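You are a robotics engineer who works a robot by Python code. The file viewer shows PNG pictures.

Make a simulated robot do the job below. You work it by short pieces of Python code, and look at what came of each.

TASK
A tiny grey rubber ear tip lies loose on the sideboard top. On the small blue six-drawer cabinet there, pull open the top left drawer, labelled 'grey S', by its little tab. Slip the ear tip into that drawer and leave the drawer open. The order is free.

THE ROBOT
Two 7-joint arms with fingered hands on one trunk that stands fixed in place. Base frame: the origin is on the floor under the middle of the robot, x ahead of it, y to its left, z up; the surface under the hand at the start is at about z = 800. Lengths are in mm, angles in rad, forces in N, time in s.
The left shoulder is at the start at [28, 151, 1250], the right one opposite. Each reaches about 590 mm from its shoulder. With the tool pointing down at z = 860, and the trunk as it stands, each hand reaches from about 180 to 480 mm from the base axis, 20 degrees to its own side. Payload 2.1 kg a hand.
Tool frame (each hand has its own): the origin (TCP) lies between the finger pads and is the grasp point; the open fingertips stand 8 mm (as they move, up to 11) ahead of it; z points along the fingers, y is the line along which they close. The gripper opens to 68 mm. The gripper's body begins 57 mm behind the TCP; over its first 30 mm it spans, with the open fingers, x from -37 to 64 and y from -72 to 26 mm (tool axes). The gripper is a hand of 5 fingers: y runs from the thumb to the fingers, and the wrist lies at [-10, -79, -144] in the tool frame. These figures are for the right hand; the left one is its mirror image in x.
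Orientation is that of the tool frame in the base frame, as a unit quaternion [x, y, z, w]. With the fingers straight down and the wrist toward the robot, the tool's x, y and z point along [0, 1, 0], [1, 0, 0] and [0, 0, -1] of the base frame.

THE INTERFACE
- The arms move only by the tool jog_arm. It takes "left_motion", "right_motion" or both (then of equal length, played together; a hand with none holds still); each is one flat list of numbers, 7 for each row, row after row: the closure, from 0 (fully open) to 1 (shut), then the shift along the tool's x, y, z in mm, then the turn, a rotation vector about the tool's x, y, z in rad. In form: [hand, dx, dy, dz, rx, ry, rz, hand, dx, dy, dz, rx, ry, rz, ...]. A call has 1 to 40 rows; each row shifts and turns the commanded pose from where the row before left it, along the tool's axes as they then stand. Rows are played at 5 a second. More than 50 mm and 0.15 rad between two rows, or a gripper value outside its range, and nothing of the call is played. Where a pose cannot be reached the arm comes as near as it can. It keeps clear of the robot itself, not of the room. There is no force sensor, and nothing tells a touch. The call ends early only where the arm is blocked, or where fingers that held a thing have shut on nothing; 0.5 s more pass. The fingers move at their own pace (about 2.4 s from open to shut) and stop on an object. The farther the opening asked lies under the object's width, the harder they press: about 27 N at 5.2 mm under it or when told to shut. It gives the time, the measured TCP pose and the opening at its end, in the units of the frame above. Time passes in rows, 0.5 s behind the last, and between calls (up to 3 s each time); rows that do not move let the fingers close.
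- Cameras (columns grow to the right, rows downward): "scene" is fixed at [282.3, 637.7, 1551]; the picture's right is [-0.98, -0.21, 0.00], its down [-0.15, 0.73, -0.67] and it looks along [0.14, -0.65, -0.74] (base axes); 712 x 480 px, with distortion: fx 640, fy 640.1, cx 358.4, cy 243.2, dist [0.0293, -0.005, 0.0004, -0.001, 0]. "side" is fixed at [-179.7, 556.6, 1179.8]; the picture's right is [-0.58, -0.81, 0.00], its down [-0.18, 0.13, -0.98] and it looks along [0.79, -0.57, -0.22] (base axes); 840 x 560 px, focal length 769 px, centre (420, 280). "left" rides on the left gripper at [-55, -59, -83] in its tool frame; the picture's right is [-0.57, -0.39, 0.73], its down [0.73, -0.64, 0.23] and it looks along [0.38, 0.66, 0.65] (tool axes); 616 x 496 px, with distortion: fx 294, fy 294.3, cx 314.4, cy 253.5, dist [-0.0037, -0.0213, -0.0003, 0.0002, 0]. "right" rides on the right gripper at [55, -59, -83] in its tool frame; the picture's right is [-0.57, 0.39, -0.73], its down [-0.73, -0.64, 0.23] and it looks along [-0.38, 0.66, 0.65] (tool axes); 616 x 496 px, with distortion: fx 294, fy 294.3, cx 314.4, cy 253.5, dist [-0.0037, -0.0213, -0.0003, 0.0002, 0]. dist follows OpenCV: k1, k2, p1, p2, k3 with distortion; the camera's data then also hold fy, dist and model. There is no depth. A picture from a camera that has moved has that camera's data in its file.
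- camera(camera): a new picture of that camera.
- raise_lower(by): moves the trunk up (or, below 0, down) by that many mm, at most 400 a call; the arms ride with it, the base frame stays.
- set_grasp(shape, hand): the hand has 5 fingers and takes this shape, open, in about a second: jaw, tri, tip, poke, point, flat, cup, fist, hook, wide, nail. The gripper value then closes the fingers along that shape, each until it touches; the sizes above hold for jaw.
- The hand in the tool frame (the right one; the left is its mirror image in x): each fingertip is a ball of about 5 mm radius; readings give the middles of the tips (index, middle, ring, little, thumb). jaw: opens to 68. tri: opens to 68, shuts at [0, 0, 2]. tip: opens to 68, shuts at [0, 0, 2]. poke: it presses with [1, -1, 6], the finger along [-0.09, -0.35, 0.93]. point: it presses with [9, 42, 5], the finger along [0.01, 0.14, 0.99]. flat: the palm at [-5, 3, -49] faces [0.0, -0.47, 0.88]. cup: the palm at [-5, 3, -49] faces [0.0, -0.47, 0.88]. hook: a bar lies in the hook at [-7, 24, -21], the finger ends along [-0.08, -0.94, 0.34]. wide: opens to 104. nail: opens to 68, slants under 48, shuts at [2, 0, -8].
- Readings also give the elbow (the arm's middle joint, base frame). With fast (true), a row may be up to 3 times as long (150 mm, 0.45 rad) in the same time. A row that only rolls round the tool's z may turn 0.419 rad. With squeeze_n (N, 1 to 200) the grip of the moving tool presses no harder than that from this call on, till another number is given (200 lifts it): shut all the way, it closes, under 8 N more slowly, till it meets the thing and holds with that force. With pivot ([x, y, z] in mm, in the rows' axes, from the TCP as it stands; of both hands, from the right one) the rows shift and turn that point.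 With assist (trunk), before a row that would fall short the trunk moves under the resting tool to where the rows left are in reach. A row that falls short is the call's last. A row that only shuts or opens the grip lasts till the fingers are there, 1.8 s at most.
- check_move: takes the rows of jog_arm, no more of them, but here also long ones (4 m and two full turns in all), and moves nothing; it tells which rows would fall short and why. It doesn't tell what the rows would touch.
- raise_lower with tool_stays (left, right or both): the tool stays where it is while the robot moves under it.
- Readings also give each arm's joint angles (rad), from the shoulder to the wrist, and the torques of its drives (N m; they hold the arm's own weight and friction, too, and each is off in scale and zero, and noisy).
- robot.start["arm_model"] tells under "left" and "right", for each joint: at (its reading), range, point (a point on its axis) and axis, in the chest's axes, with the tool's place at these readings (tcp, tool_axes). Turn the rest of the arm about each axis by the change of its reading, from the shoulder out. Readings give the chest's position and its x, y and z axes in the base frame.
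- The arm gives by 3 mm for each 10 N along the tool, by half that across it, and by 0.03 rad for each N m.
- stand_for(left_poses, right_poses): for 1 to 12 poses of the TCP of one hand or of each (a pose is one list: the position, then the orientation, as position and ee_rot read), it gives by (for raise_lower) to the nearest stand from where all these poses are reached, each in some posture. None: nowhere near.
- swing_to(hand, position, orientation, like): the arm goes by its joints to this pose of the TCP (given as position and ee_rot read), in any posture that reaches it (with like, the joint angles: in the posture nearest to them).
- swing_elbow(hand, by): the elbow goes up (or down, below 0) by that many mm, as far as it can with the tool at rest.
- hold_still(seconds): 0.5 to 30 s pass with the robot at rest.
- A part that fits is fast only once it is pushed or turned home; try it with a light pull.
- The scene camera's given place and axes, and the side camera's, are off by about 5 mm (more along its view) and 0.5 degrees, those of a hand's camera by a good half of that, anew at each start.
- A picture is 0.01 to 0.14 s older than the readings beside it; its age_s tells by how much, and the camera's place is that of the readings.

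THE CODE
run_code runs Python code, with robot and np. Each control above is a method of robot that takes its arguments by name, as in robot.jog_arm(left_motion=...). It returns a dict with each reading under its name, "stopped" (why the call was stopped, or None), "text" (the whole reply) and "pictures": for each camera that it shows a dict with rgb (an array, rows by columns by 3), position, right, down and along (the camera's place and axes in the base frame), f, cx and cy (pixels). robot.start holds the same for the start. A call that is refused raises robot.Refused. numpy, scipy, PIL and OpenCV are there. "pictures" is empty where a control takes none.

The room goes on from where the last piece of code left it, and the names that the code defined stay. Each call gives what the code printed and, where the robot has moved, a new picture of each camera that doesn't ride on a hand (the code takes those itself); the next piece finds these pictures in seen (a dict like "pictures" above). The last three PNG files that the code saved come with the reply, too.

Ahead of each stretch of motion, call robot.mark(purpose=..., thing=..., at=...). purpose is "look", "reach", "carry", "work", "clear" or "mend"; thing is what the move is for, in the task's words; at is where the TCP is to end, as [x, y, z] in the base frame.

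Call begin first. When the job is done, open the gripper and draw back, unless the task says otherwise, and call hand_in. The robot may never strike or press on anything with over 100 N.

Request:
begin()

```text
The code runs in /workdir/runs/start0.
time_s: 0.0
left_position: [299.6, 288.5, 1202.6]
left_ee_rot: [0.707, 0.707, -0.001, 0.0]
left_opening: 67.5
left_shape: jaw
left_fingertips: [[-4.5, 37.8, 1.8], [7.3, 39.6, 3.1], [17.3, 38.4, -0.9], [28.5, 36.9, -12.1], [0.0, -39.4, 0.7]]
left_joint angles: [0.436, 1.447, 0.161, 2.079, 1.421, -1.553, 0.483]
left_joint torques: [2.5, 3.82, 3.0, 0.0, -0.17, 0.22, -0.05]
left_elbow: [60.1, 369.1, 1238.4]
right_position: [399.2, 25.7, 1137.3]
right_ee_rot: [0.707, 0.707, 0.0, 0.001]
right_opening: 67.6
right_shape: jaw
right_fingertips: [[3.9, 38.2, 1.8], [-7.0, 39.1, 3.5], [-17.5, 37.9, 0.6], [-28.0, 37.1, -11.5], [-0.2, -38.9, 0.7]]
right_joint angles: [1.517, 0.208, -1.311, 1.576, -2.29, 1.628, -1.894]
right_joint torques: [5.84, 0.29, 3.07, -0.27, -0.15, -0.17, 0.02]
right_elbow: [246.7, -172.4, 1237.0]
trunk travel left (down, up): [-490.0, 414.0]
chest position: [13.0, 2.3, 1252.3]
chest axes: [[0.9992, -0.0001, -0.0389], [0.0, 1.0, -0.0019], [0.0389, 0.0019, 0.9992]]
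at 0 s; pictures: scene, side
```

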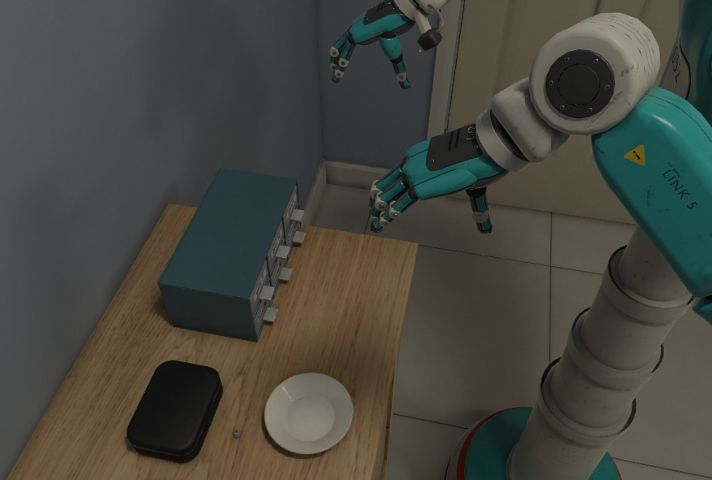

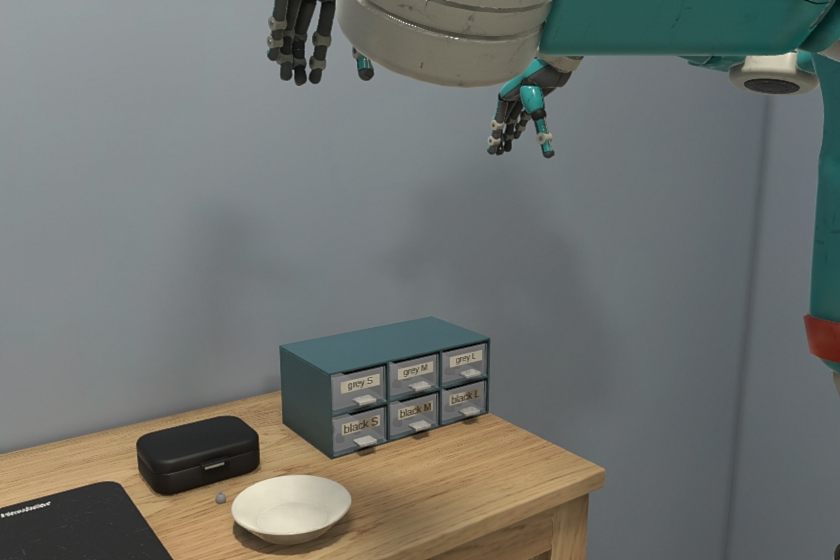

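```python
import cv2, json
from PIL import Image
print(robot.start.keys())
print(robot.start['text'])
print(json.dumps(robot.start['arm_model'],default=lambda o:np.array(o).tolist()))
P={}
for c in ['scene','side','left','right']:
    r=robot.camera(camera=c)
    P[c]=r['pictures'][c]
    print(c,{k:v for k,v in P[c].items() if k!='rgb'})
def crop(p,box,s,name):
    im=Image.fromarray(np.array(p['rgb']).astype(np.uint8)).crop(box)
    im=im.resize((im.width*s,im.height*s),Image.BICUBIC); im.save(name)
crop(P['side'],(270,300,510,470),5,'a.png')
crop(P['scene'],(140,160,340,350),5,'b.png')
Image.fromarray(np.hstack([P['left']['rgb'],P['right']['rgb']])).save('c.png')
```

```text
dict_keys(['stopped', 'text', 'time_s', 'left_position', 'left_ee_rot', 'left_opening', 'left_shape', 'left_fingertips', 'left_joint angles', 'left_joint torques', 'left_elbow', 'right_position', 'right_ee_rot', 'right_opening', 'right_shape', 'right_fingertips', 'right_joint angles', 'right_joint torques', 'right_elbow', 'trunk travel left (down, up)', 'chest position', 'chest axes', 'pictures', 'arm_model'])
time_s: 0.0
left_position: [299.6, 288.5, 1202.6]
left_ee_rot: [0.707, 0.707, -0.001, 0.0]
left_opening: 67.5
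left_shape: jaw
left_fingertips: [[-4.5, 37.8, 1.8], [7.3, 39.6, 3.1], [17.3, 38.4, -0.9], [28.5, 36.9, -12.1], [0.0, -39.4, 0.7]]
left_joint angles: [0.436, 1.447, 0.161, 2.079, 1.421, -1.553, 0.483]
left_joint torques: [2.5, 3.82, 3.0, 0.0, -0.17, 0.22, -0.05]
left_elbow: [60.1, 369.1, 1238.4]
right_position: [399.2, 25.7, 1137.3]
right_ee_rot: [0.707, 0.707, 0.0, 0.001]
right_opening: 67.6
right_shape: jaw
right_fingertips: [[3.9, 38.2, 1.8], [-7.0, 39.1, 3.5], [-17.5, 37.9, 0.6], [-28.0, 37.1, -11.5], [-0.2, -38.9, 0.7]]
right_joint angles: [1.517, 0.208, -1.311, 1.576, -2.29, 1.628, -1.894]
right_joint torques: [5.84, 0.29, 3.07, -0.27, -0.15, -0.17, 0.02]
right_elbow: [246.7, -172.4, 1237.0]
trunk travel left (down, up): [-490.0, 414.0]
chest position: [13.0, 2.3, 1252.3]
chest axes: [[0.9992, -0.0001, -0.0389], [0.0, 1.0, -0.0019], [0.0389, 0.0019, 0.9992]]
{"left": {"at": [0.4372, 1.44635, 0.1597, 2.07869, 1.4214, -1.55317, 0.48363], "range": [[-1.15192, 2.96706], [-0.40143, 2.56563], [-2.56563, 2.56563], [0.03491, 2.51327], [-2.86234, 2.86234], [-2.00713, 2.00713], [-3.00197, 3.00197]], "point": [[15.3, 89.3, 0.3], [15.3, 148.4, 0.4], [18.8, 213.5, -6.8], [47.8, 365.7, -9.4], [104.0, 357.8, 30.4], [199.4, 293.9, 105.3], [234.3, 294.0, 62.8]], "axis": [[0.0001, -1.0, -0.0019], [0.9044, -0.0008, 0.4268], [-0.0529, -0.9925, 0.1103], [0.5619, -0.1209, -0.8183], [-0.6956, 0.4663, -0.5465], [-0.359, -0.8845, -0.2978], [-0.6345, -0.0027, 0.773]], "slides": [false, false, false, false, false, false, false], "tcp": [284.5, 284.5, -35.1], "tool_axes": [[-0.0005, 1.0, 0.0031], [0.9991, 0.0004, 0.0415], [0.0415, 0.0031, -0.9991]]}, "right": {"at": [1.51669, 0.20839, -1.31057, 1.57551, -2.29005, 1.62909, -1.89403], "range": [[-1.15192, 2.96706], [-0.40143, 2.56563], [-2.56563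, 2.56563], [0.03491, 2.51327], [-2.86234, 2.86234], [-2.00713, 2.00713], [-3.00197, 3.00197]], "point": [[15.3, -94.1, 0.0], [15.3, -153.3, -0.2], [79.4, -166.8, -3.4], [234.1, -174.4, -4.7], [272.3, -118.5, 10.1], [300.9, 11.1, 44.3], [335.8, 11.3, 1.8]], "axis": [[0.0001, -1.0, -0.0019], [-0.0503, 0.0019, -0.9987], [0.9771, -0.2068, -0.0496], [-0.0045, -0.2535, 0.9673], [0.208, 0.9459, 0.2489], [-0.7329, 0.3192, -0.6009], [0.6346, 0.0023, -0.7728]], "slides": [false, false, false, false, false, false, false], "tcp": [386.0, 21.4, -96.1], "tool_axes": [[-0.0002, 1.0, 0.0028], [0.9991, 0.0001, 0.0417], [0.0417, 0.0028, -0.9991]]}}
scene {'position': array([ 282.3,  637.7, 1551. ]), 'right': array([-0.978 , -0.2084,  0.    ]), 'down': array([-0.1549,  0.7267, -0.6692]), 'along': array([ 0.1395, -0.6545, -0.7431]), 'f': 640.0, 'cx': 358.4, 'cy': 243.2, 'fy': 640.1, 'dist': array([ 0.0293, -0.005 ,  0.0004, -0.001 ,  0.    ]), 'model': 'radial', 'age_s': 0.04}
side {'position': array([-179.7,  556.6, 1179.8]), 'right': array([-0.5818, -0.8133,  0.    ]), 'down': array([-0.1759,  0.1258, -0.9763]), 'along': array([ 0.7941, -0.568 , -0.2162]), 'f': 769.3, 'cx': 420.0, 'cy': 280.0, 'age_s': 0.02}
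left {'position': array([ 240.4,  233. , 1286. ]), 'right': array([-0.3866, -0.566 , -0.7282]), 'down': array([-0.6407,  0.7327, -0.2293]), 'along': array([ 0.6633,  0.3778, -0.646 ]), 'f': 294.0, 'cx': 314.4, 'cy': 253.5, 'fy': 294.3, 'dist': array([-0.0037, -0.0213, -0.0003,  0.0002,  0.    ]), 'model': 'radial', 'age_s': 0.046}
right {'position': array([ 339.1,   80.7, 1220.8]), 'right': array([ 0.3864, -0.5648,  0.7293]), 'down': array([-0.6399, -0.7336, -0.2292]), 'along': array([ 0.6643, -0.3781, -0.6447]), 'f': 294.0, 'cx': 314.4, 'cy': 253.5, 'fy': 294.3, 'dist': array([-0.0037, -0.0213, -0.0003,  0.0002,  0.    ]), 'model': 'radial', 'age_s': 0.024}
at 0 s; pictures: a.png, b.png, c.png
```

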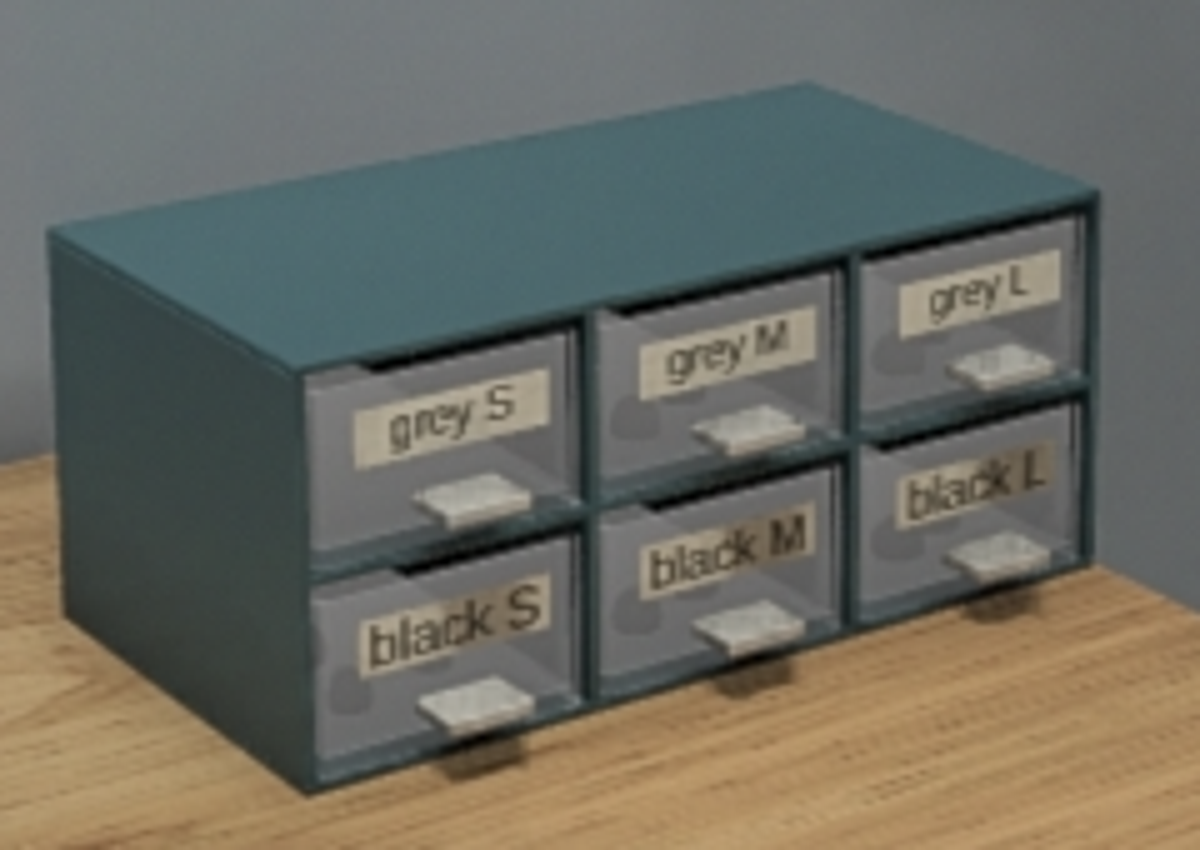

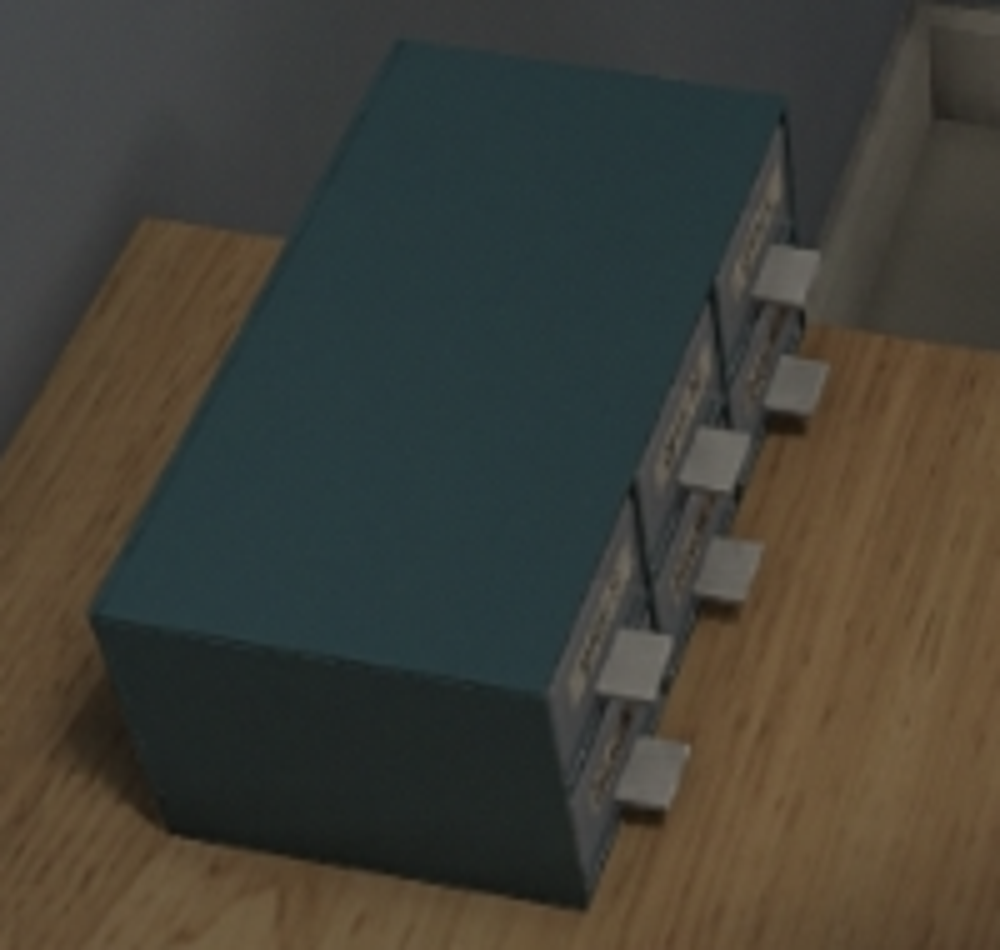

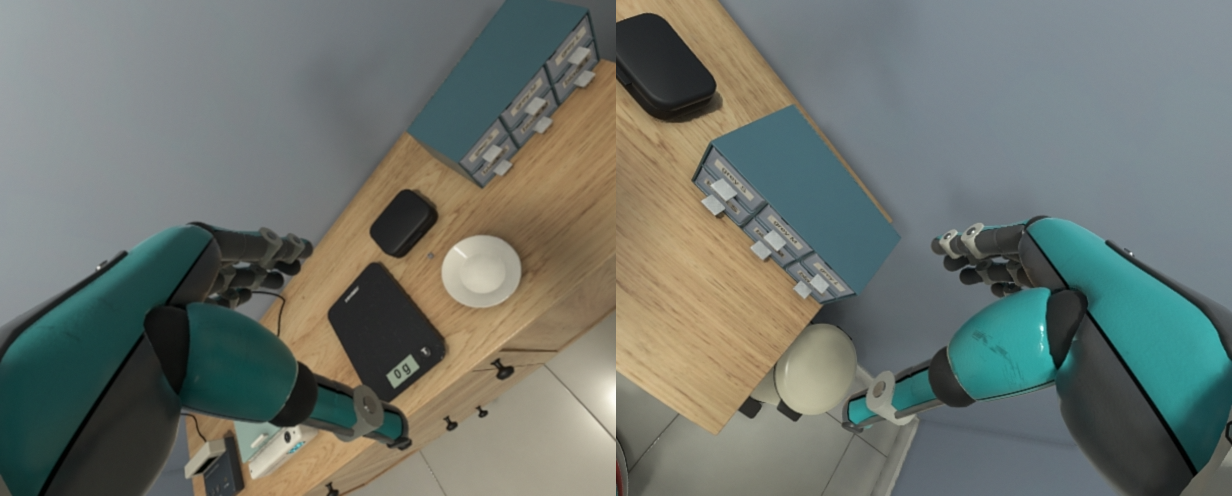

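```python
crop(P['left'],(390,0,616,290),4,'a.png')
crop(P['right'],(60,90,300,320),5,'b.png')
def cr(p,box,s):
    im=Image.fromarray(np.array(p['rgb']).astype(np.uint8)).crop(box)
    return np.array(im.resize((im.width*s,im.height*s),Image.BICUBIC))
Image.fromarray(np.hstack([cr(P['scene'],(217,413,257,453),12),cr(P['side'],(200,478,240,518),12),cr(P['left'],(410,236,450,276),12)])).save('c.png')
```

```text
at 0 s; pictures: a.png, b.png, c.png
```

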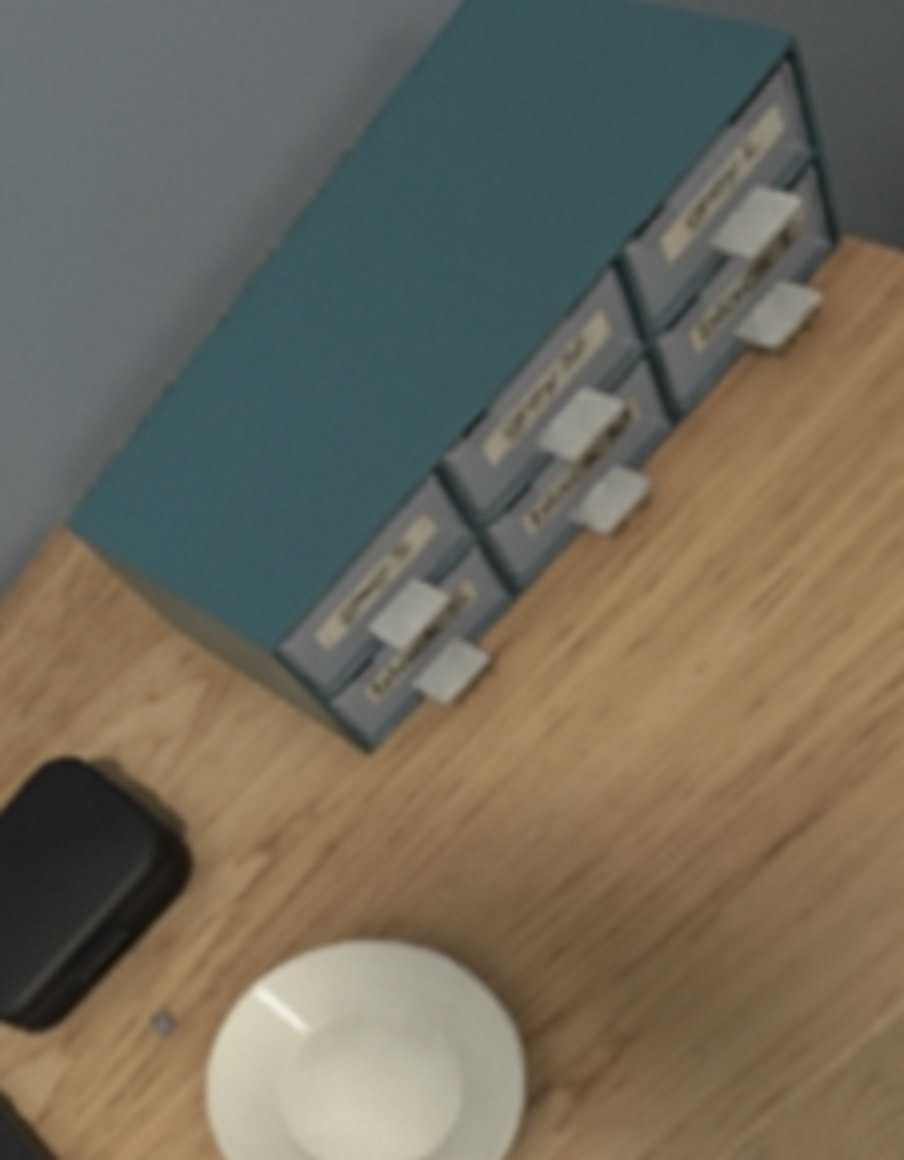

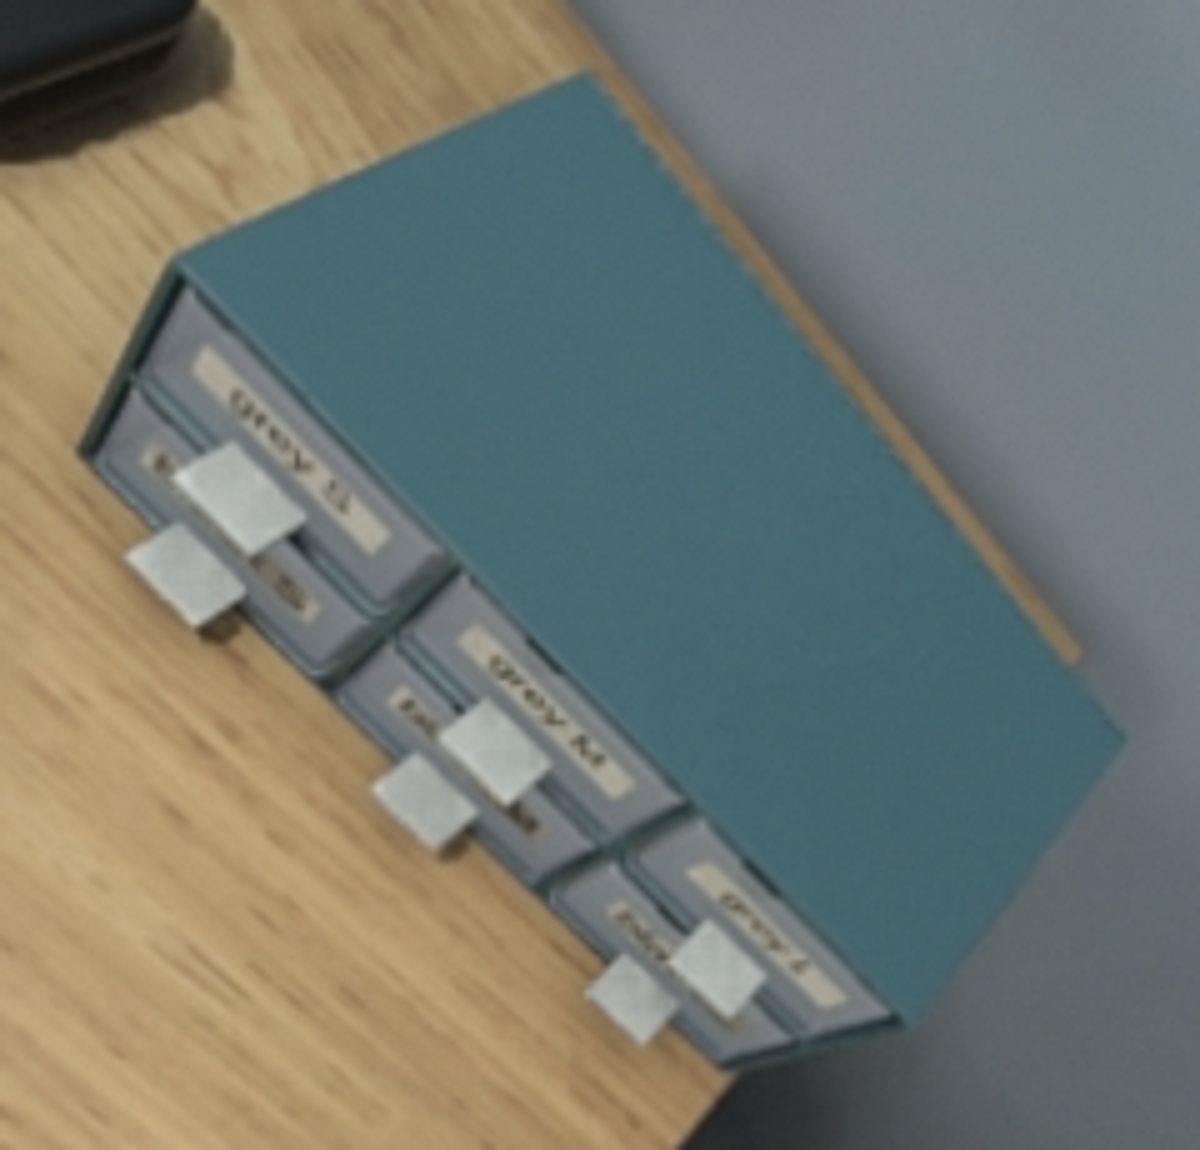

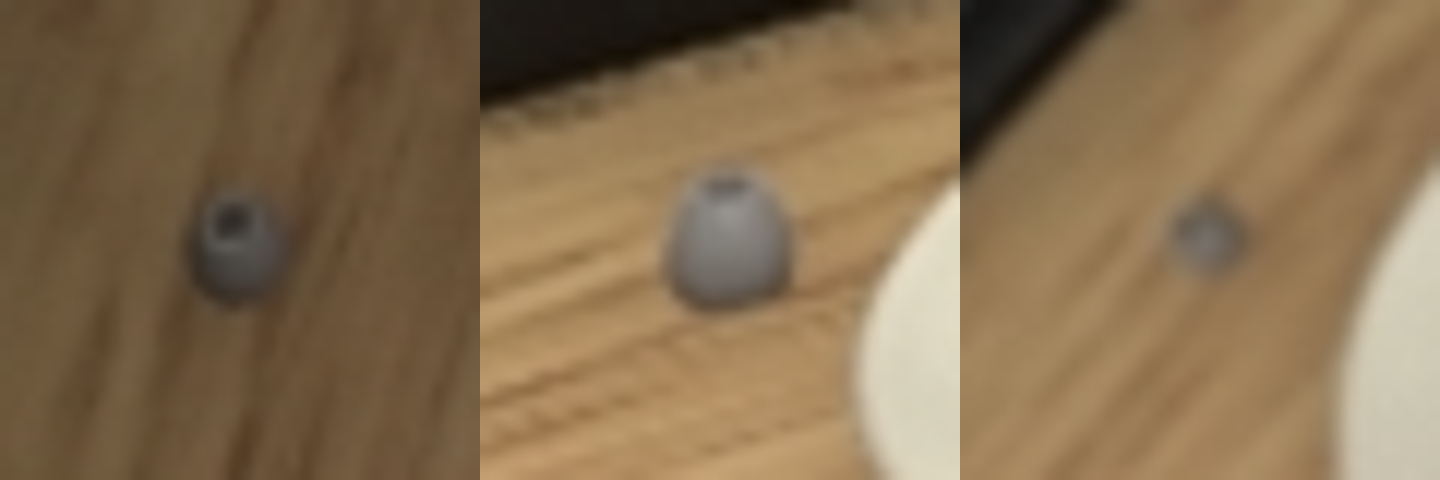

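```python
from scipy.spatial.transform import Rotation as Rot
from scipy.optimize import least_squares
def Rcam(p): return np.array([p['right'],p['down'],p['along']],float)
def proj(p,X,dR=None,dt=None):
    X=np.atleast_2d(np.array(X,float)); 
    c=(X-np.array(p['position']))@Rcam(p).T
    if dt is not None: c=c-dt
    if dR is not None: c=Rot.from_rotvec(dR).apply(c)
    x=c[:,0]/c[:,2]; y=c[:,1]/c[:,2]
    d=p.get('dist',None)
    if d is not None:
        k1,k2,p1,p2,k3=d; r2=x*x+y*y; k=1+k1*r2+k2*r2*r2+k3*r2**3
        x,y=x*k+2*p1*x*y+p2*(r2+2*x*x), y*k+p1*(r2+2*y*y)+2*p2*x*y
    return np.c_[p['f']*x+p['cx'],p.get('fy',p['f'])*y+p['cy']]
def ray(p,uv):
    K=np.array([[p['f'],0,p['cx']],[0,p.get('fy',p['f']),p['cy']],[0,0,1.]])
    d=np.array(p.get('dist',np.zeros(5)),float)
    n=cv2.undistortPoints(np.array([[uv]],float),K,d)[0,0]
    v=Rcam(p).T@np.array([n[0],n[1],1]); return np.array(p['position'],float),v/np.linalg.norm(v)
def tri(obs):
    A=np.zeros((3,3));b=np.zeros(3)
    for p,uv in obs:
        o,v=ray(p,uv); M=np.eye(3)-np.outer(v,v); A+=M;b+=M@o
    X=np.linalg.solve(A,b)
    return X,[np.round(proj(p,X)[0]-uv,1).tolist() for p,uv in obs]
def onz(p,uv,z):
    o,v=ray(p,uv); return o+v*(z-o[2])/v[2]
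sd=lambda x,y:np.array([270+x/5,300+y/5]); sc=lambda x,y:np.array([140+x/5,160+y/5])
lf=lambda x,y:np.array([390+x/4,y/4]); rt=lambda x,y:np.array([60+x/5,90+y/5])
O={
'TFL':dict(side=sd(298,370),scene=sc(546,693),left=lf(272,650),right=rt(175,260)),
'TFR':dict(side=sd(1101,190),scene=sc(786,97),left=lf(794,36),right=rt(912,1030)),
'TBL':dict(side=sd(48,229),scene=sc(92,612),left=lf(68,526),right=rt(590,68)),
'TBR':dict(side=sd(808,82),scene=sc(399,39),right=rt(1128,738)),
'BFL':dict(side=sd(310,797),scene=sc(586,910),left=lf(370,755),right=rt(77,452)),
'BFR':dict(side=sd(1092,565),left=lf(841,243),right=rt(724,1072)),
'BBL':dict(side=sd(64,613),scene=sc(170,831)),
'tab1':dict(side=sd(473,493),scene=sc(634,665),left=lf(409,615),right=rt(240,498)),
'tab2':dict(side=sd(749,424),scene=sc(714,459),left=lf(583,425),right=rt(495,752)),
'tab3':dict(side=sd(1001,362),scene=sc(786,276),left=lf(757,223),right=rt(718,969)),
'tab4':dict(side=sd(477,700),scene=sc(653,773),left=lf(452,670),right=rt(186,575)),
'tab5':dict(side=sd(750,622),scene=sc(730,570),left=lf(613,499),right=rt(424,802)),
'tab6':dict(side=sd(998,553),scene=sc(796,387),left=lf(779,314),right=rt(633,998)),
'ear':dict(side=np.array([200+(729-480)/12,478+245/12]),scene=np.array([217+236/12,413+248/12]),left=np.array([410+(1208-960)/12,236+237/12])),
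}
for k,o in O.items():
    X,e=tri([(P[c],uv) for c,uv in o.items()]); print(k,X.round(1),e)
```

```text
TFL [520.7 179.1 897.6] [[-2.5, 3.0], [1.5, -2.9], [0.7, -0.6], [-0.3, -2.2]]
TFR [520.2 -48.7 898.8] [[-2.1, 2.1], [1.8, -1.9], [0.4, -0.3], [0.4, -1.3]]
TBL [643.  179.6 898.2] [[-2.2, 2.8], [2.1, -2.2], [-0.0, -0.9], [0.2, -1.7]]
TBR [643.1 -48.6 899.4] [[-1.8, 2.1], [1.7, -1.9], [0.6, -0.8]]
BFL [521.2 179.3 797.8] [[-3.0, 2.9], [2.0, -2.6], [0.6, -0.6], [0.2, -1.8]]
BFR [517.5 -47.3 802.9] [[-1.1, 0.2], [1.1, -1.1], [-0.5, -0.0]]
BBL [644.5 179.8 800.1] [[-2.9, 1.7], [1.3, -2.6]]
tab1 [511.7 141.2 863.2] [[-2.6, 3.3], [2.4, -2.6], [0.2, -1.0], [0.1, -2.1]]
tab2 [511.4  65.7 863.4] [[-2.2, 3.0], [2.4, -2.4], [-0.6, -0.8], [0.2, -1.4]]
tab3 [511.5  -9.6 863.5] [[-2.4, 2.6], [2.1, -2.4], [-0.3, -0.5], [0.1, -1.0]]
tab4 [511.8 140.8 813.7] [[-2.5, 3.2], [2.2, -2.9], [0.2, -0.5], [0.3, -2.0]]
tab5 [511.5  65.5 814.1] [[-2.3, 2.9], [2.0, -2.7], [0.0, -0.5], [0.0, -1.5]]
tab6 [512.  -10.  813.8] [[-2.3, 2.5], [2.0, -2.4], [-0.2, -0.2], [0.3, -1.0]]
ear [503.  315.4 802. ] [[-4.0, 2.4], [2.0, -3.0], [-0.4, -0.5]]
at 0 s; pictures: none, as the robot has not moved
```

```python
O.update({
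 't1_bl':dict(side=sd(414,497),scene=sc(596,697),left=lf(369,628),right=rt(231,440)),
 't1_br':dict(side=sd(495,473),scene=sc(622,629),left=lf(416,577),right=rt(307,515)),
 't1_fl':dict(side=sd(451,516),scene=sc(650,702),left=lf(403,652),right=rt(172,477)),
 't1_fr':dict(side=sd(533,492),scene=sc(673,636),left=lf(449,598),right=rt(250,556)),
})
cams=['side','scene','left','right']; keys=list(O)
X0=np.array([tri([(P[c],uv) for c,uv in O[k].items()])[0] for k in keys])
def res(v):
    C=v[:24].reshape(4,6); X=v[24:].reshape(-1,3); r=[]
    for i,c in enumerate(cams):
        s=1 if i<2 else 0.6
        r+=list(C[i,:3]/(0.006*s))+list(C[i,3:]/(np.array([3.5,3.5,6])*s))
    for k,x in zip(keys,X):
        for c,uv in O[k].items():
            i=cams.index(c); r+=list((proj(P[c],x,C[i,:3],C[i,3:])[0]-uv)/0.4)
    return np.array(r)
s=least_squares(res,np.r_[np.zeros(24),X0.ravel()],x_scale='jac')
print(s.cost, s.x[:24].reshape(4,6).round(4))
for k,x in zip(keys,s.x[24:].reshape(-1,3)): print(k,x.round(1))
print('table corner',tri([(P['scene'],(417,243)),(P['side'],(605,470)),(P['right'],(103,433))]))
print('table edge',onz(P['scene'],(383,479),798),onz(P['scene'],(169,204),798))
for n,uv in dict(l=(264,415),r=(353,410),t=(310,373),b=(305,454)).items(): print('saucer',n,onz(P['scene'],uv,818).round())
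print(tri([(P['scene'],(308.5,413.5)),(P['side'],(292,504)),(P['left'],(481.5,271))]))
for uv in [(220,378),(195,452),(128,435),(162,363)]: print('case',onz(P['scene'],uv,828).round())
def Rm(y,z):
    z=np.array(z,float);z/=np.linalg.norm(z);y=np.array(y,float);y-=z*(y@z);y/=np.linalg.norm(y)
    return np.c_[np.cross(y,z),y,z]
def pose(p,R): return list(map(float,p))+Rot.from_matrix(R).as_quat().tolist()
def sf(**k):
    try:
        r=robot.stand_for(**k); return r['text']
    except Exception as e: return str(e)
d=np.radians
for yaw in (-60,-30,0,20,45,70,90):
    print('ear',yaw,sf(left_poses=[pose([503,315,803],Rm([np.cos(d(yaw)),np.sin(d(yaw)),0],[0,0,-1]))]))
for th in (20,45,60):
    z=[np.cos(d(th)),0,-np.sin(d(th))]
    print('tabL',th,sf(left_poses=[pose([511,141,862],Rm([0,1,0],z))]))
    print('tabR nat',th,sf(right_poses=[pose([511,141,862],Rm([0,-1,0],z))]))
    print('tabR pron',th,sf(right_poses=[pose([511,141,862],Rm([0,1,0],z))]))
```

```text
26.292421141414998 [[-4.0000e-04 -2.0000e-04 -9.0000e-04 -2.2211e+00  3.5627e+00 -1.7808e+00]
 [-8.0000e-04 -4.2000e-03  3.9000e-03  2.0230e-01 -2.9626e+00  1.1946e+00]
 [ 1.3000e-03  3.0000e-04  3.0000e-04  1.1119e+00 -5.0730e-01 -6.4120e-01]
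 [-1.0000e-04 -3.0000e-04  1.0000e-04  2.8300e-01 -1.0660e+00 -3.1985e+00]]
TFL [518.8 179.6 898.2]
TFR [519.2 -48.6 898.6]
TBL [640.6 180.2 899.1]
TBR [641.4 -47.8 899.8]
BFL [519.  179.8 798.6]
BFR [519.6 -48.3 798.5]
BBL [640.9 180.2 800.2]
tab1 [509.8 141.7 863.9]
tab2 [509.7  66.1 863.9]
tab3 [510.2  -9.5 863.6]
tab4 [509.8 141.4 814.6]
tab5 [509.7  66.  814.6]
tab6 [510.5  -9.8 813.9]
ear [500.8 314.9 801.6]
t1_bl [517.9 152.4 863. ]
t1_br [517.5 130.9 864.4]
t1_fl [502.2 152.2 863.3]
t1_fr [502.1 130.8 864.2]
table corner (array([332.5682745 , -54.01346426, 794.47893551]), [[0.9, -2.4], [-2.5, 2.4], [-0.7, 0.0]])
table edge [316.65994727 336.11201593 798.        ] [751.31669703 -45.82134548 798.        ]
saucer l [474. 296. 818.]
saucer r [368. 267. 818.]
saucer t [434. 227. 818.]
saucer b [412. 334. 818.]
(array([418.88896867, 277.65875135, 819.69520755]), [[2.8, -4.2], [-3.2, 4.3], [-2.4, -0.5]])
case [542. 264. 828.]
case [536. 362. 828.]
case [622. 358. 828.]
case [623. 258. 828.]
ear -60 by: None
ear -30 by: None
ear 0 by: -400.0
ear 20 by: -300.0
ear 45 by: -300.0
ear 70 by: None
ear 90 by: None
tabL 20 by: -400.0
tabR nat 20 by: None
tabR pron 20 by: -400.0
tabL 45 by: -300.0
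tabR nat 45 by: None
tabR pron 45 by: None
tabL 60 by: -300.0
tabR nat 60 by: None
tabR pron 60 by: None
at 0 s; pictures: scene, side
```

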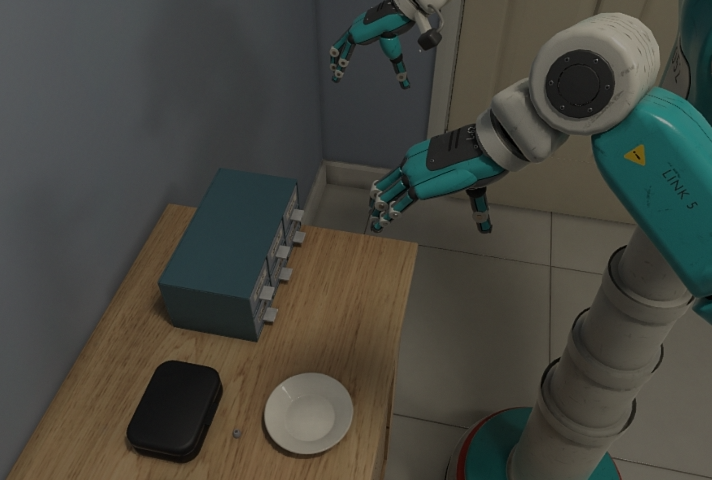

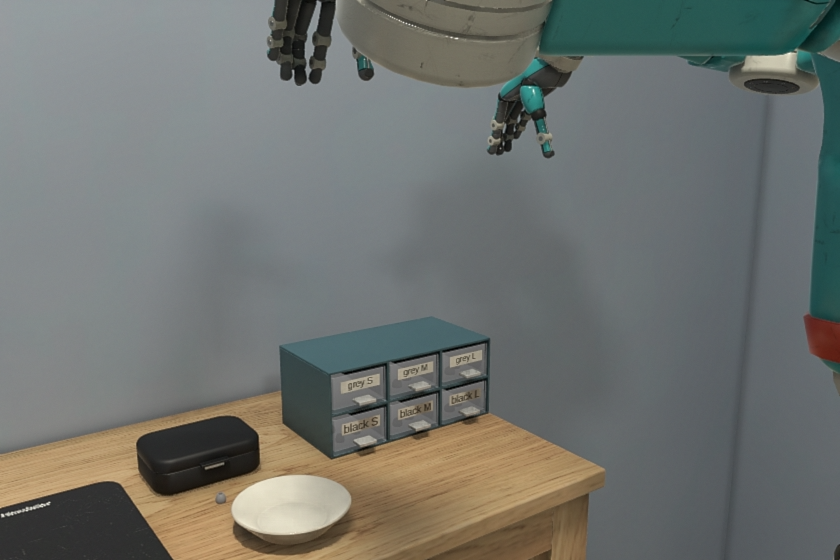

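```python
from scipy.spatial.transform import Slerp
def cur(r,h='left'): return np.array(r[h+'_position'],float),Rot.from_quat(r[h+'_ee_rot']).as_matrix()
def ease(n):
    t=np.arange(1,n+1)/n; return t*t*(3-2*t)
def line(p0,R0,p1,R1,n,g0,g1,e=ease):
    sl=Slerp([0,1],Rot.from_matrix([R0,R1])); p0=np.array(p0,float);p1=np.array(p1,float)
    return [(p0+(p1-p0)*u,sl(min(u,1)).as_matrix(),g0+(g1-g0)*u) for u in e(n)]
def rows(p,R,way):
    out=[]
    for q,S,g in way:
        out+=[float(g)]+(R.T@(q-p)).tolist()+Rot.from_matrix(R.T@S).as_rotvec().tolist(); p,R=q,S
    return out
th=d(50); Rt=Rm([0,1,0],[np.cos(th),0,-np.sin(th)])
tab=np.array([509.5,141.5,863.])
pre=tab-50*Rt[:,2]
print(pre, sf(left_poses=[pose(pre,Rt),pose(tab,Rt),pose(tab-[75,0,0],Rt),pose(tab-[95,0,-20],Rt),pose([501,315,803],Rm([1,1,0],[0,0,-1])),pose([485,141,870],Rm([1,1,0],[0,0,-1]))]))
robot.mark(purpose='reach',thing="tab of the top left drawer 'grey S'",at=tab.tolist())
r=robot.set_grasp(shape='tip',hand='left'); print(r['text'])
pl,Rl=cur(r); pr,Rr=cur(r,'right')
L=rows(pl,Rl,line(pl,Rl,pre+[0,0,300],Rt,18,0.4,0.4)); Rw=rows(pr,Rr,line(pr,Rr,[330,-180,1190],Rr,18,0,0))
print(robot.check_move(left_motion=L,right_motion=Rw)['text'])
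up=np.array([0,0,300])
L2=rows(pl,Rl,line(pl,Rl,pre+up,Rt,18,0.4,0.4)+line(pre+up,Rt,tab+up,Rt,3,.4,.4)+line(tab+up,Rt,tab+up-[95,0,0],Rt,6,.4,.4))
print(robot.check_move(left_motion=L2,right_motion=Rw+[0]*7*9)['text'])
```

```text
[477.36061952 141.5        901.30222216] by: -400.0
time_s: 0.9
left_position: [299.4, 288.7, 1202.5]
left_ee_rot: [0.707, 0.707, -0.001, 0.001]
left_opening: 65.4
left_shape: tip
left_fingertips: [[-0.1, 38.2, 1.9], [5.9, -1.6, -27.6], [17.2, -4.8, -33.1], [24.2, -5.7, -35.6], [0.0, -39.4, 0.7]]
left_joint angles: [0.435, 1.445, 0.164, 2.077, 1.422, -1.555, 0.483]
left_joint torques: [2.77, 3.93, 2.95, 0.08, -0.16, 0.21, -0.06]
left_elbow: [60.1, 369.1, 1238.4]
right_position: [399.1, 25.7, 1137.7]
right_ee_rot: [0.707, 0.707, -0.001, 0.0]
right_opening: 67.6
right_shape: jaw
right_fingertips: [[3.9, 38.2, 1.8], [-7.0, 39.1, 3.5], [-17.5, 37.9, 0.6], [-28.0, 37.1, -11.5], [-0.2, -38.9, 0.7]]
right_joint angles: [1.518, 0.208, -1.311, 1.574, -2.288, 1.63, -1.895]
right_joint torques: [5.79, 0.29, 3.11, -0.35, -0.15, -0.18, 0.0]
right_elbow: [244.2, -172.3, 1239.6]
trunk travel left (down, up): [-490.0, 414.0]
chest position: [13.0, 2.3, 1252.3]
chest axes: [[0.9992, -0.0001, -0.0389], [0.0, 1.0, -0.0019], [0.0389, 0.0019, 0.9992]]
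every row is in reach
left fingertips at the last pose, as now bent (base frame): [[477.0, 179.0, 1200.0], [453.0, 139.0, 1219.0], [441.0, 136.0, 1215.0], [434.0, 135.0, 1213.0], [476.0, 102.0, 1200.0]]
right fingertips at the last pose, as now bent (base frame): [[366.0, -177.0, 1189.0], [367.0, -188.0, 1188.0], [367.0, -199.0, 1191.0], [365.0, -209.0, 1203.0], [289.0, -181.0, 1190.0]]
every row is in reach
left fingertips at the last pose, as now bent (base frame): [[414.0, 179.0, 1161.0], [390.0, 139.0, 1180.0], [378.0, 136.0, 1177.0], [371.0, 135.0, 1175.0], [413.0, 102.0, 1162.0]]
right fingertips at the last pose, as now bent (base frame): [[366.0, -177.0, 1189.0], [367.0, -188.0, 1188.0], [367.0, -199.0, 1191.0], [365.0, -209.0, 1203.0], [289.0, -181.0, 1190.0]]
at 1 s; pictures: scene, side
```

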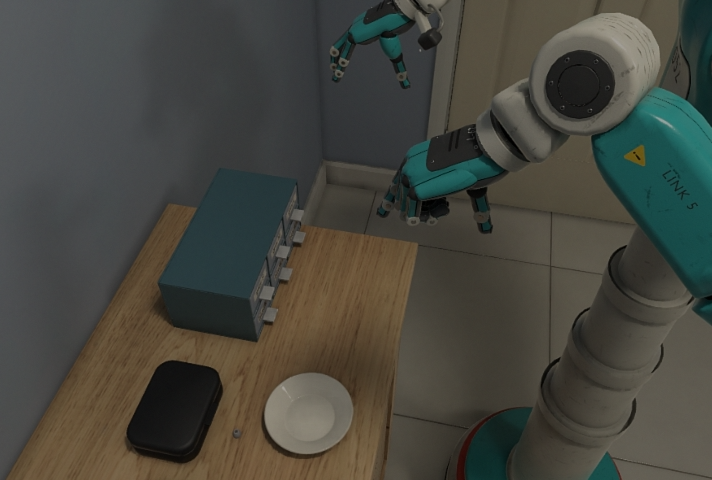

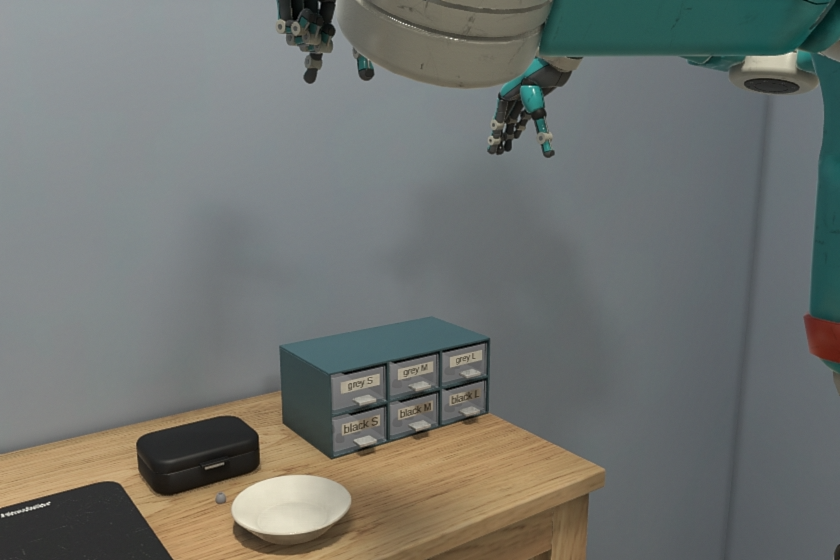

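```python
for n,ps in dict(pre=pose(pre,Rt),tab=pose(tab,Rt),pulled=pose(tab-[75,0,0],Rt),back=pose(tab-[95,0,-20],Rt),drop=pose([485,141,870],Rm([1,1,0],[0,0,-1]))).items():
    print(n,sf(left_poses=[ps]))
def Re(yaw,lean=0,pitch=0):
    R=Rm([np.cos(d(yaw)),np.sin(d(yaw)),0],[0,0,-1])
    return R@Rot.from_rotvec([0,-d(lean),0]).as_matrix()@Rot.from_rotvec([-d(pitch),0,0]).as_matrix()
print(Re(90,40).round(2),Rt.round(2))
for yaw,lean,pitch in [(20,0,0),(30,0,0),(45,0,0),(45,10,0),(60,10,0),(60,20,0),(45,10,5),(30,0,8),(90,20,0),(90,30,0)]:
    R=Re(yaw,lean,pitch); w=np.array([501,315,806])+R@[10,-79,-144]
    t=robot.check_move(left_motion=rows(pl,Rl,line(pl,Rl,[501,315,1106],R,12,.4,.4)))['text']
    print(yaw,lean,pitch,w.round(),np.linalg.norm(w-[28,151,950]).round(),sf(left_poses=[pose([501,315,806],R)]),t.split('\n')[0][:200])
P['left1']=robot.camera(camera='left')['pictures']['left']
crop(P['left1'],(0,0,616,496),2,'a.png')
Image.fromarray(np.hstack([cr(seen['scene'],(360,120,500,240),5),cr(seen['side'],(260,0,400,120),5)])).save('b.png')
```

```text
pre by: -300.0
tab by: -300.0
pulled by: -200.0
back by: -100.0
drop by: -300.0
[[-0.77  0.    0.64]
 [ 0.    1.   -0.  ]
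 [-0.64  0.   -0.77]] [[-0.77  0.    0.64]
 [ 0.    1.    0.  ]
 [-0.64  0.   -0.77]]
20 0 0 [423. 297. 950.] 422.0 by: -300.0 every row is in reach
30 0 0 [428. 284. 950.] 421.0 by: -300.0 every row is in reach
45 0 0 [438. 266. 950.] 426.0 by: -300.0 every row is in reach
45 10 0 [420. 284. 946.] 414.0 by: -300.0 every row is in reach
60 10 0 [431. 264. 946.] 419.0 by: -300.0 every row is in reach
60 20 0 [411. 276. 938.] 403.0 by: -400.0 every row is in reach
45 10 5 [413. 274. 939.] 404.0 by: -400.0 every row is in reach
30 0 8 [411. 275. 938.] 403.0 by: -400.0 every row is in reach
90 20 0 [442. 236. 938.] 423.0 by: -400.0 every row is in reach
90 30 0 [420. 236. 926.] 402.0 by: -400.0 every row is in reach
at 1 s; pictures: scene, side, a.png, b.png
```

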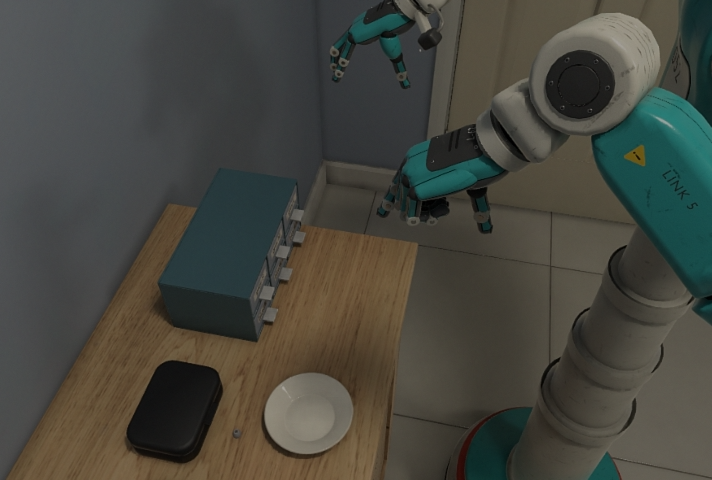

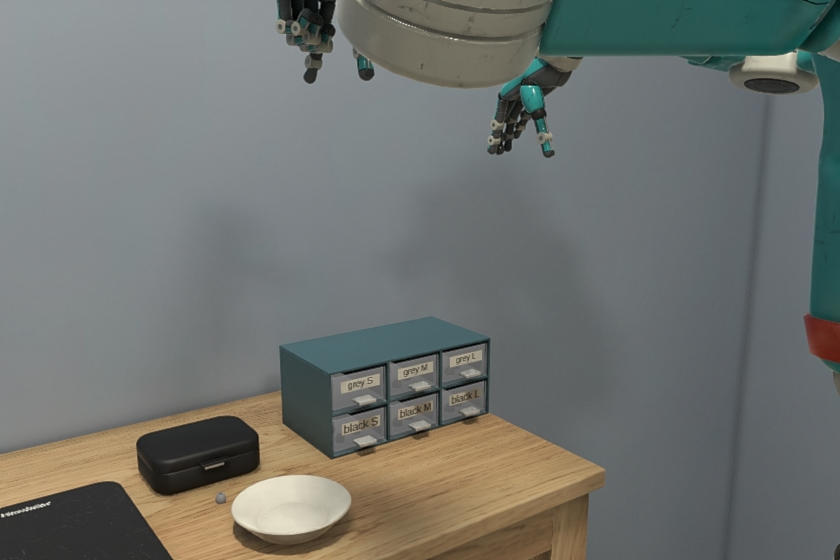

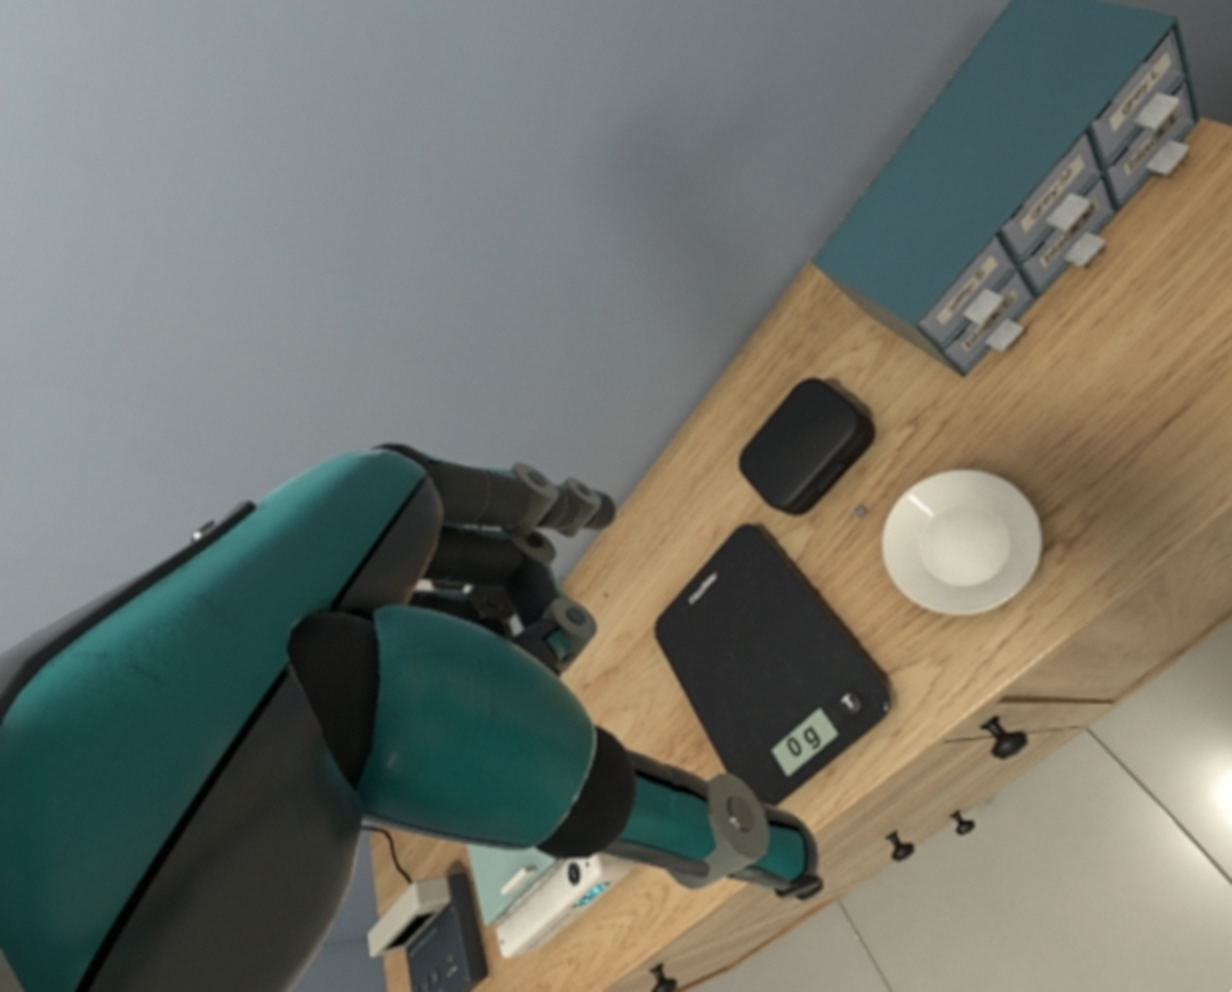

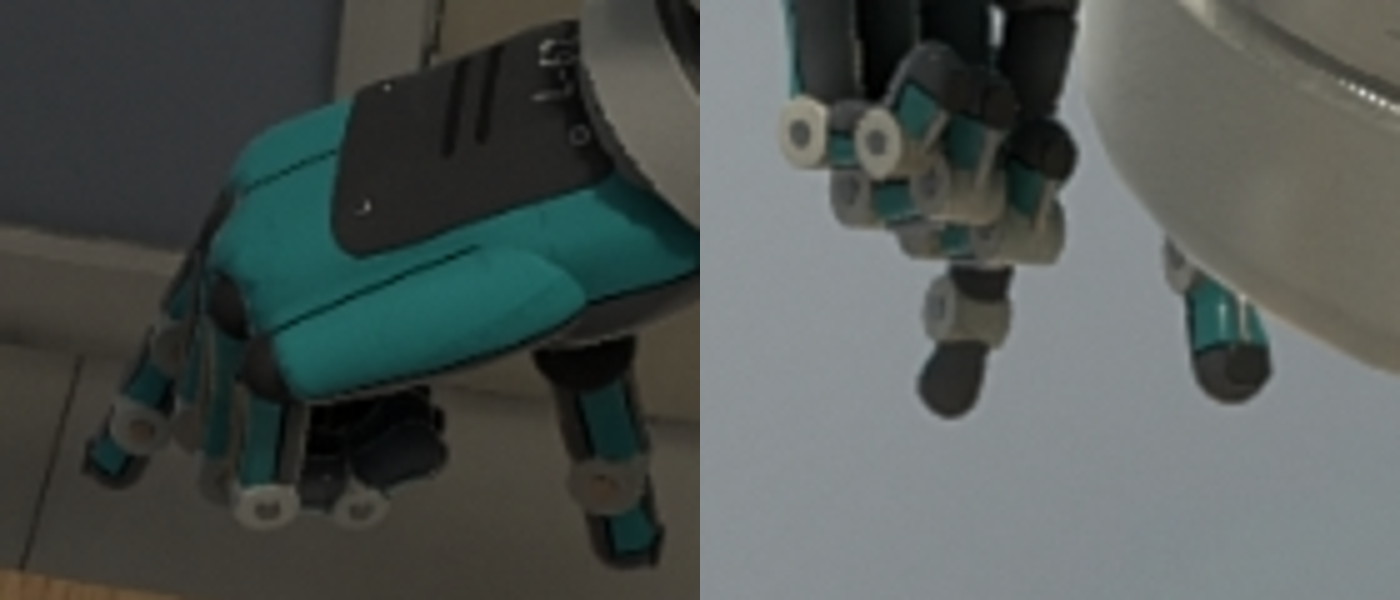

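```python
robot.mark(purpose='reach',thing="tab of the top left drawer 'grey S'",at=pre.tolist())
L=rows(pl,Rl,line(pl,Rl,pre+up,Rt,18,0.0,0.42)); Rw=rows(pr,Rr,line(pr,Rr,[330,-180,1190],Rr,11,0,0))+[0]*7*7
r=robot.jog_arm(left_motion=L,right_motion=Rw); print(r['text'])
if not r['stopped'] and np.linalg.norm(cur(r)[0]-pre-up)<5:
    P['left2']=robot.camera(camera='left')['pictures']['left']; r2=r
    r=robot.raise_lower(by=-300); print(r['text'])
    P['left3']=robot.camera(camera='left')['pictures']['left']; r3=r
    crop(P['left3'],(0,0,616,496),2,'a.png')
```

```text
time_s: 5.7
left_position: [475.2, 141.0, 1200.8]
left_ee_rot: [0.002, 0.94, 0.004, 0.341]
left_opening: 39.2
left_shape: tip
left_fingertips: [[0.3, 23.5, 3.1], [5.6, -2.5, -31.4], [15.7, -4.4, -36.0], [24.3, -4.7, -40.3], [0.2, -25.1, 2.4]]
left_joint angles: [1.398, 0.291, -0.956, 1.361, 0.187, -2.019, 2.229]
left_joint torques: [6.84, -0.14, 2.74, 1.08, -0.34, 0.02, 0.0]
left_elbow: [238.4, 193.1, 1219.7]
right_position: [329.2, -181.2, 1190.2]
right_ee_rot: [0.707, 0.707, 0.0, 0.0]
right_opening: 67.6
right_shape: jaw
right_fingertips: [[3.9, 38.2, 1.8], [-7.0, 39.1, 3.5], [-17.5, 37.9, 0.6], [-28.0, 37.1, -11.5], [-0.2, -38.9, 0.7]]
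right_joint angles: [1.503, 1.15, -1.014, 2.206, -1.885, 1.621, -2.178]
right_joint torques: [3.7, 0.89, 2.92, -1.02, -0.1, -0.22, 0.0]
right_elbow: [138.1, -339.3, 1255.0]
left joints allow a turn about the tool's z of: [2.269, -1.047]
right joints allow a turn about the tool's z of: [5.411, -0.524]
trunk travel left (down, up): [-490.0, 414.0]
chest position: [13.5, -1.0, 1250.8]
chest axes: [[0.9992, 0.0, -0.0394], [0.0, 1.0, 0.0009], [0.0394, -0.0009, 0.9992]]
time_s: 10.1
left_position: [475.0, 141.3, 902.5]
left_ee_rot: [0.0, 0.94, 0.001, 0.34]
left_opening: 39.2
left_shape: tip
left_fingertips: [[0.3, 23.5, 3.1], [5.6, -2.5, -31.4], [15.7, -4.4, -36.0], [24.3, -4.7, -40.3], [0.2, -25.1, 2.4]]
left_joint angles: [1.819, 0.487, -1.398, 1.606, 0.705, -2.028, 2.616]
left_joint torques: [6.16, -1.01, 2.95, -0.24, -0.41, 0.07, -0.05]
left_elbow: [262.5, 229.5, 968.3]
right_position: [327.7, -182.3, 891.7]
right_ee_rot: [0.707, 0.707, 0.0, 0.0]
right_opening: 67.6
right_shape: jaw
right_fingertips: [[3.9, 38.2, 1.8], [-7.0, 39.1, 3.5], [-17.5, 37.9, 0.6], [-28.0, 37.1, -11.5], [-0.2, -38.9, 0.7]]
right_joint angles: [1.428, 1.164, -0.696, 2.354, -1.847, 1.768, -2.138]
right_joint torques: [2.62, 1.12, 2.38, -1.06, -0.19, -0.29, -0.02]
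right_elbow: [163.8, -345.3, 932.0]
trunk travel left (down, up): [-190.0, 714.0]
chest position: [44.0, -0.1, 950.4]
chest axes: [[0.9836, 0.0001, -0.1802], [0.0, 1.0, 0.0007], [0.1802, -0.0007, 0.9836]]
at 10 s; pictures: scene, side, a.png
```

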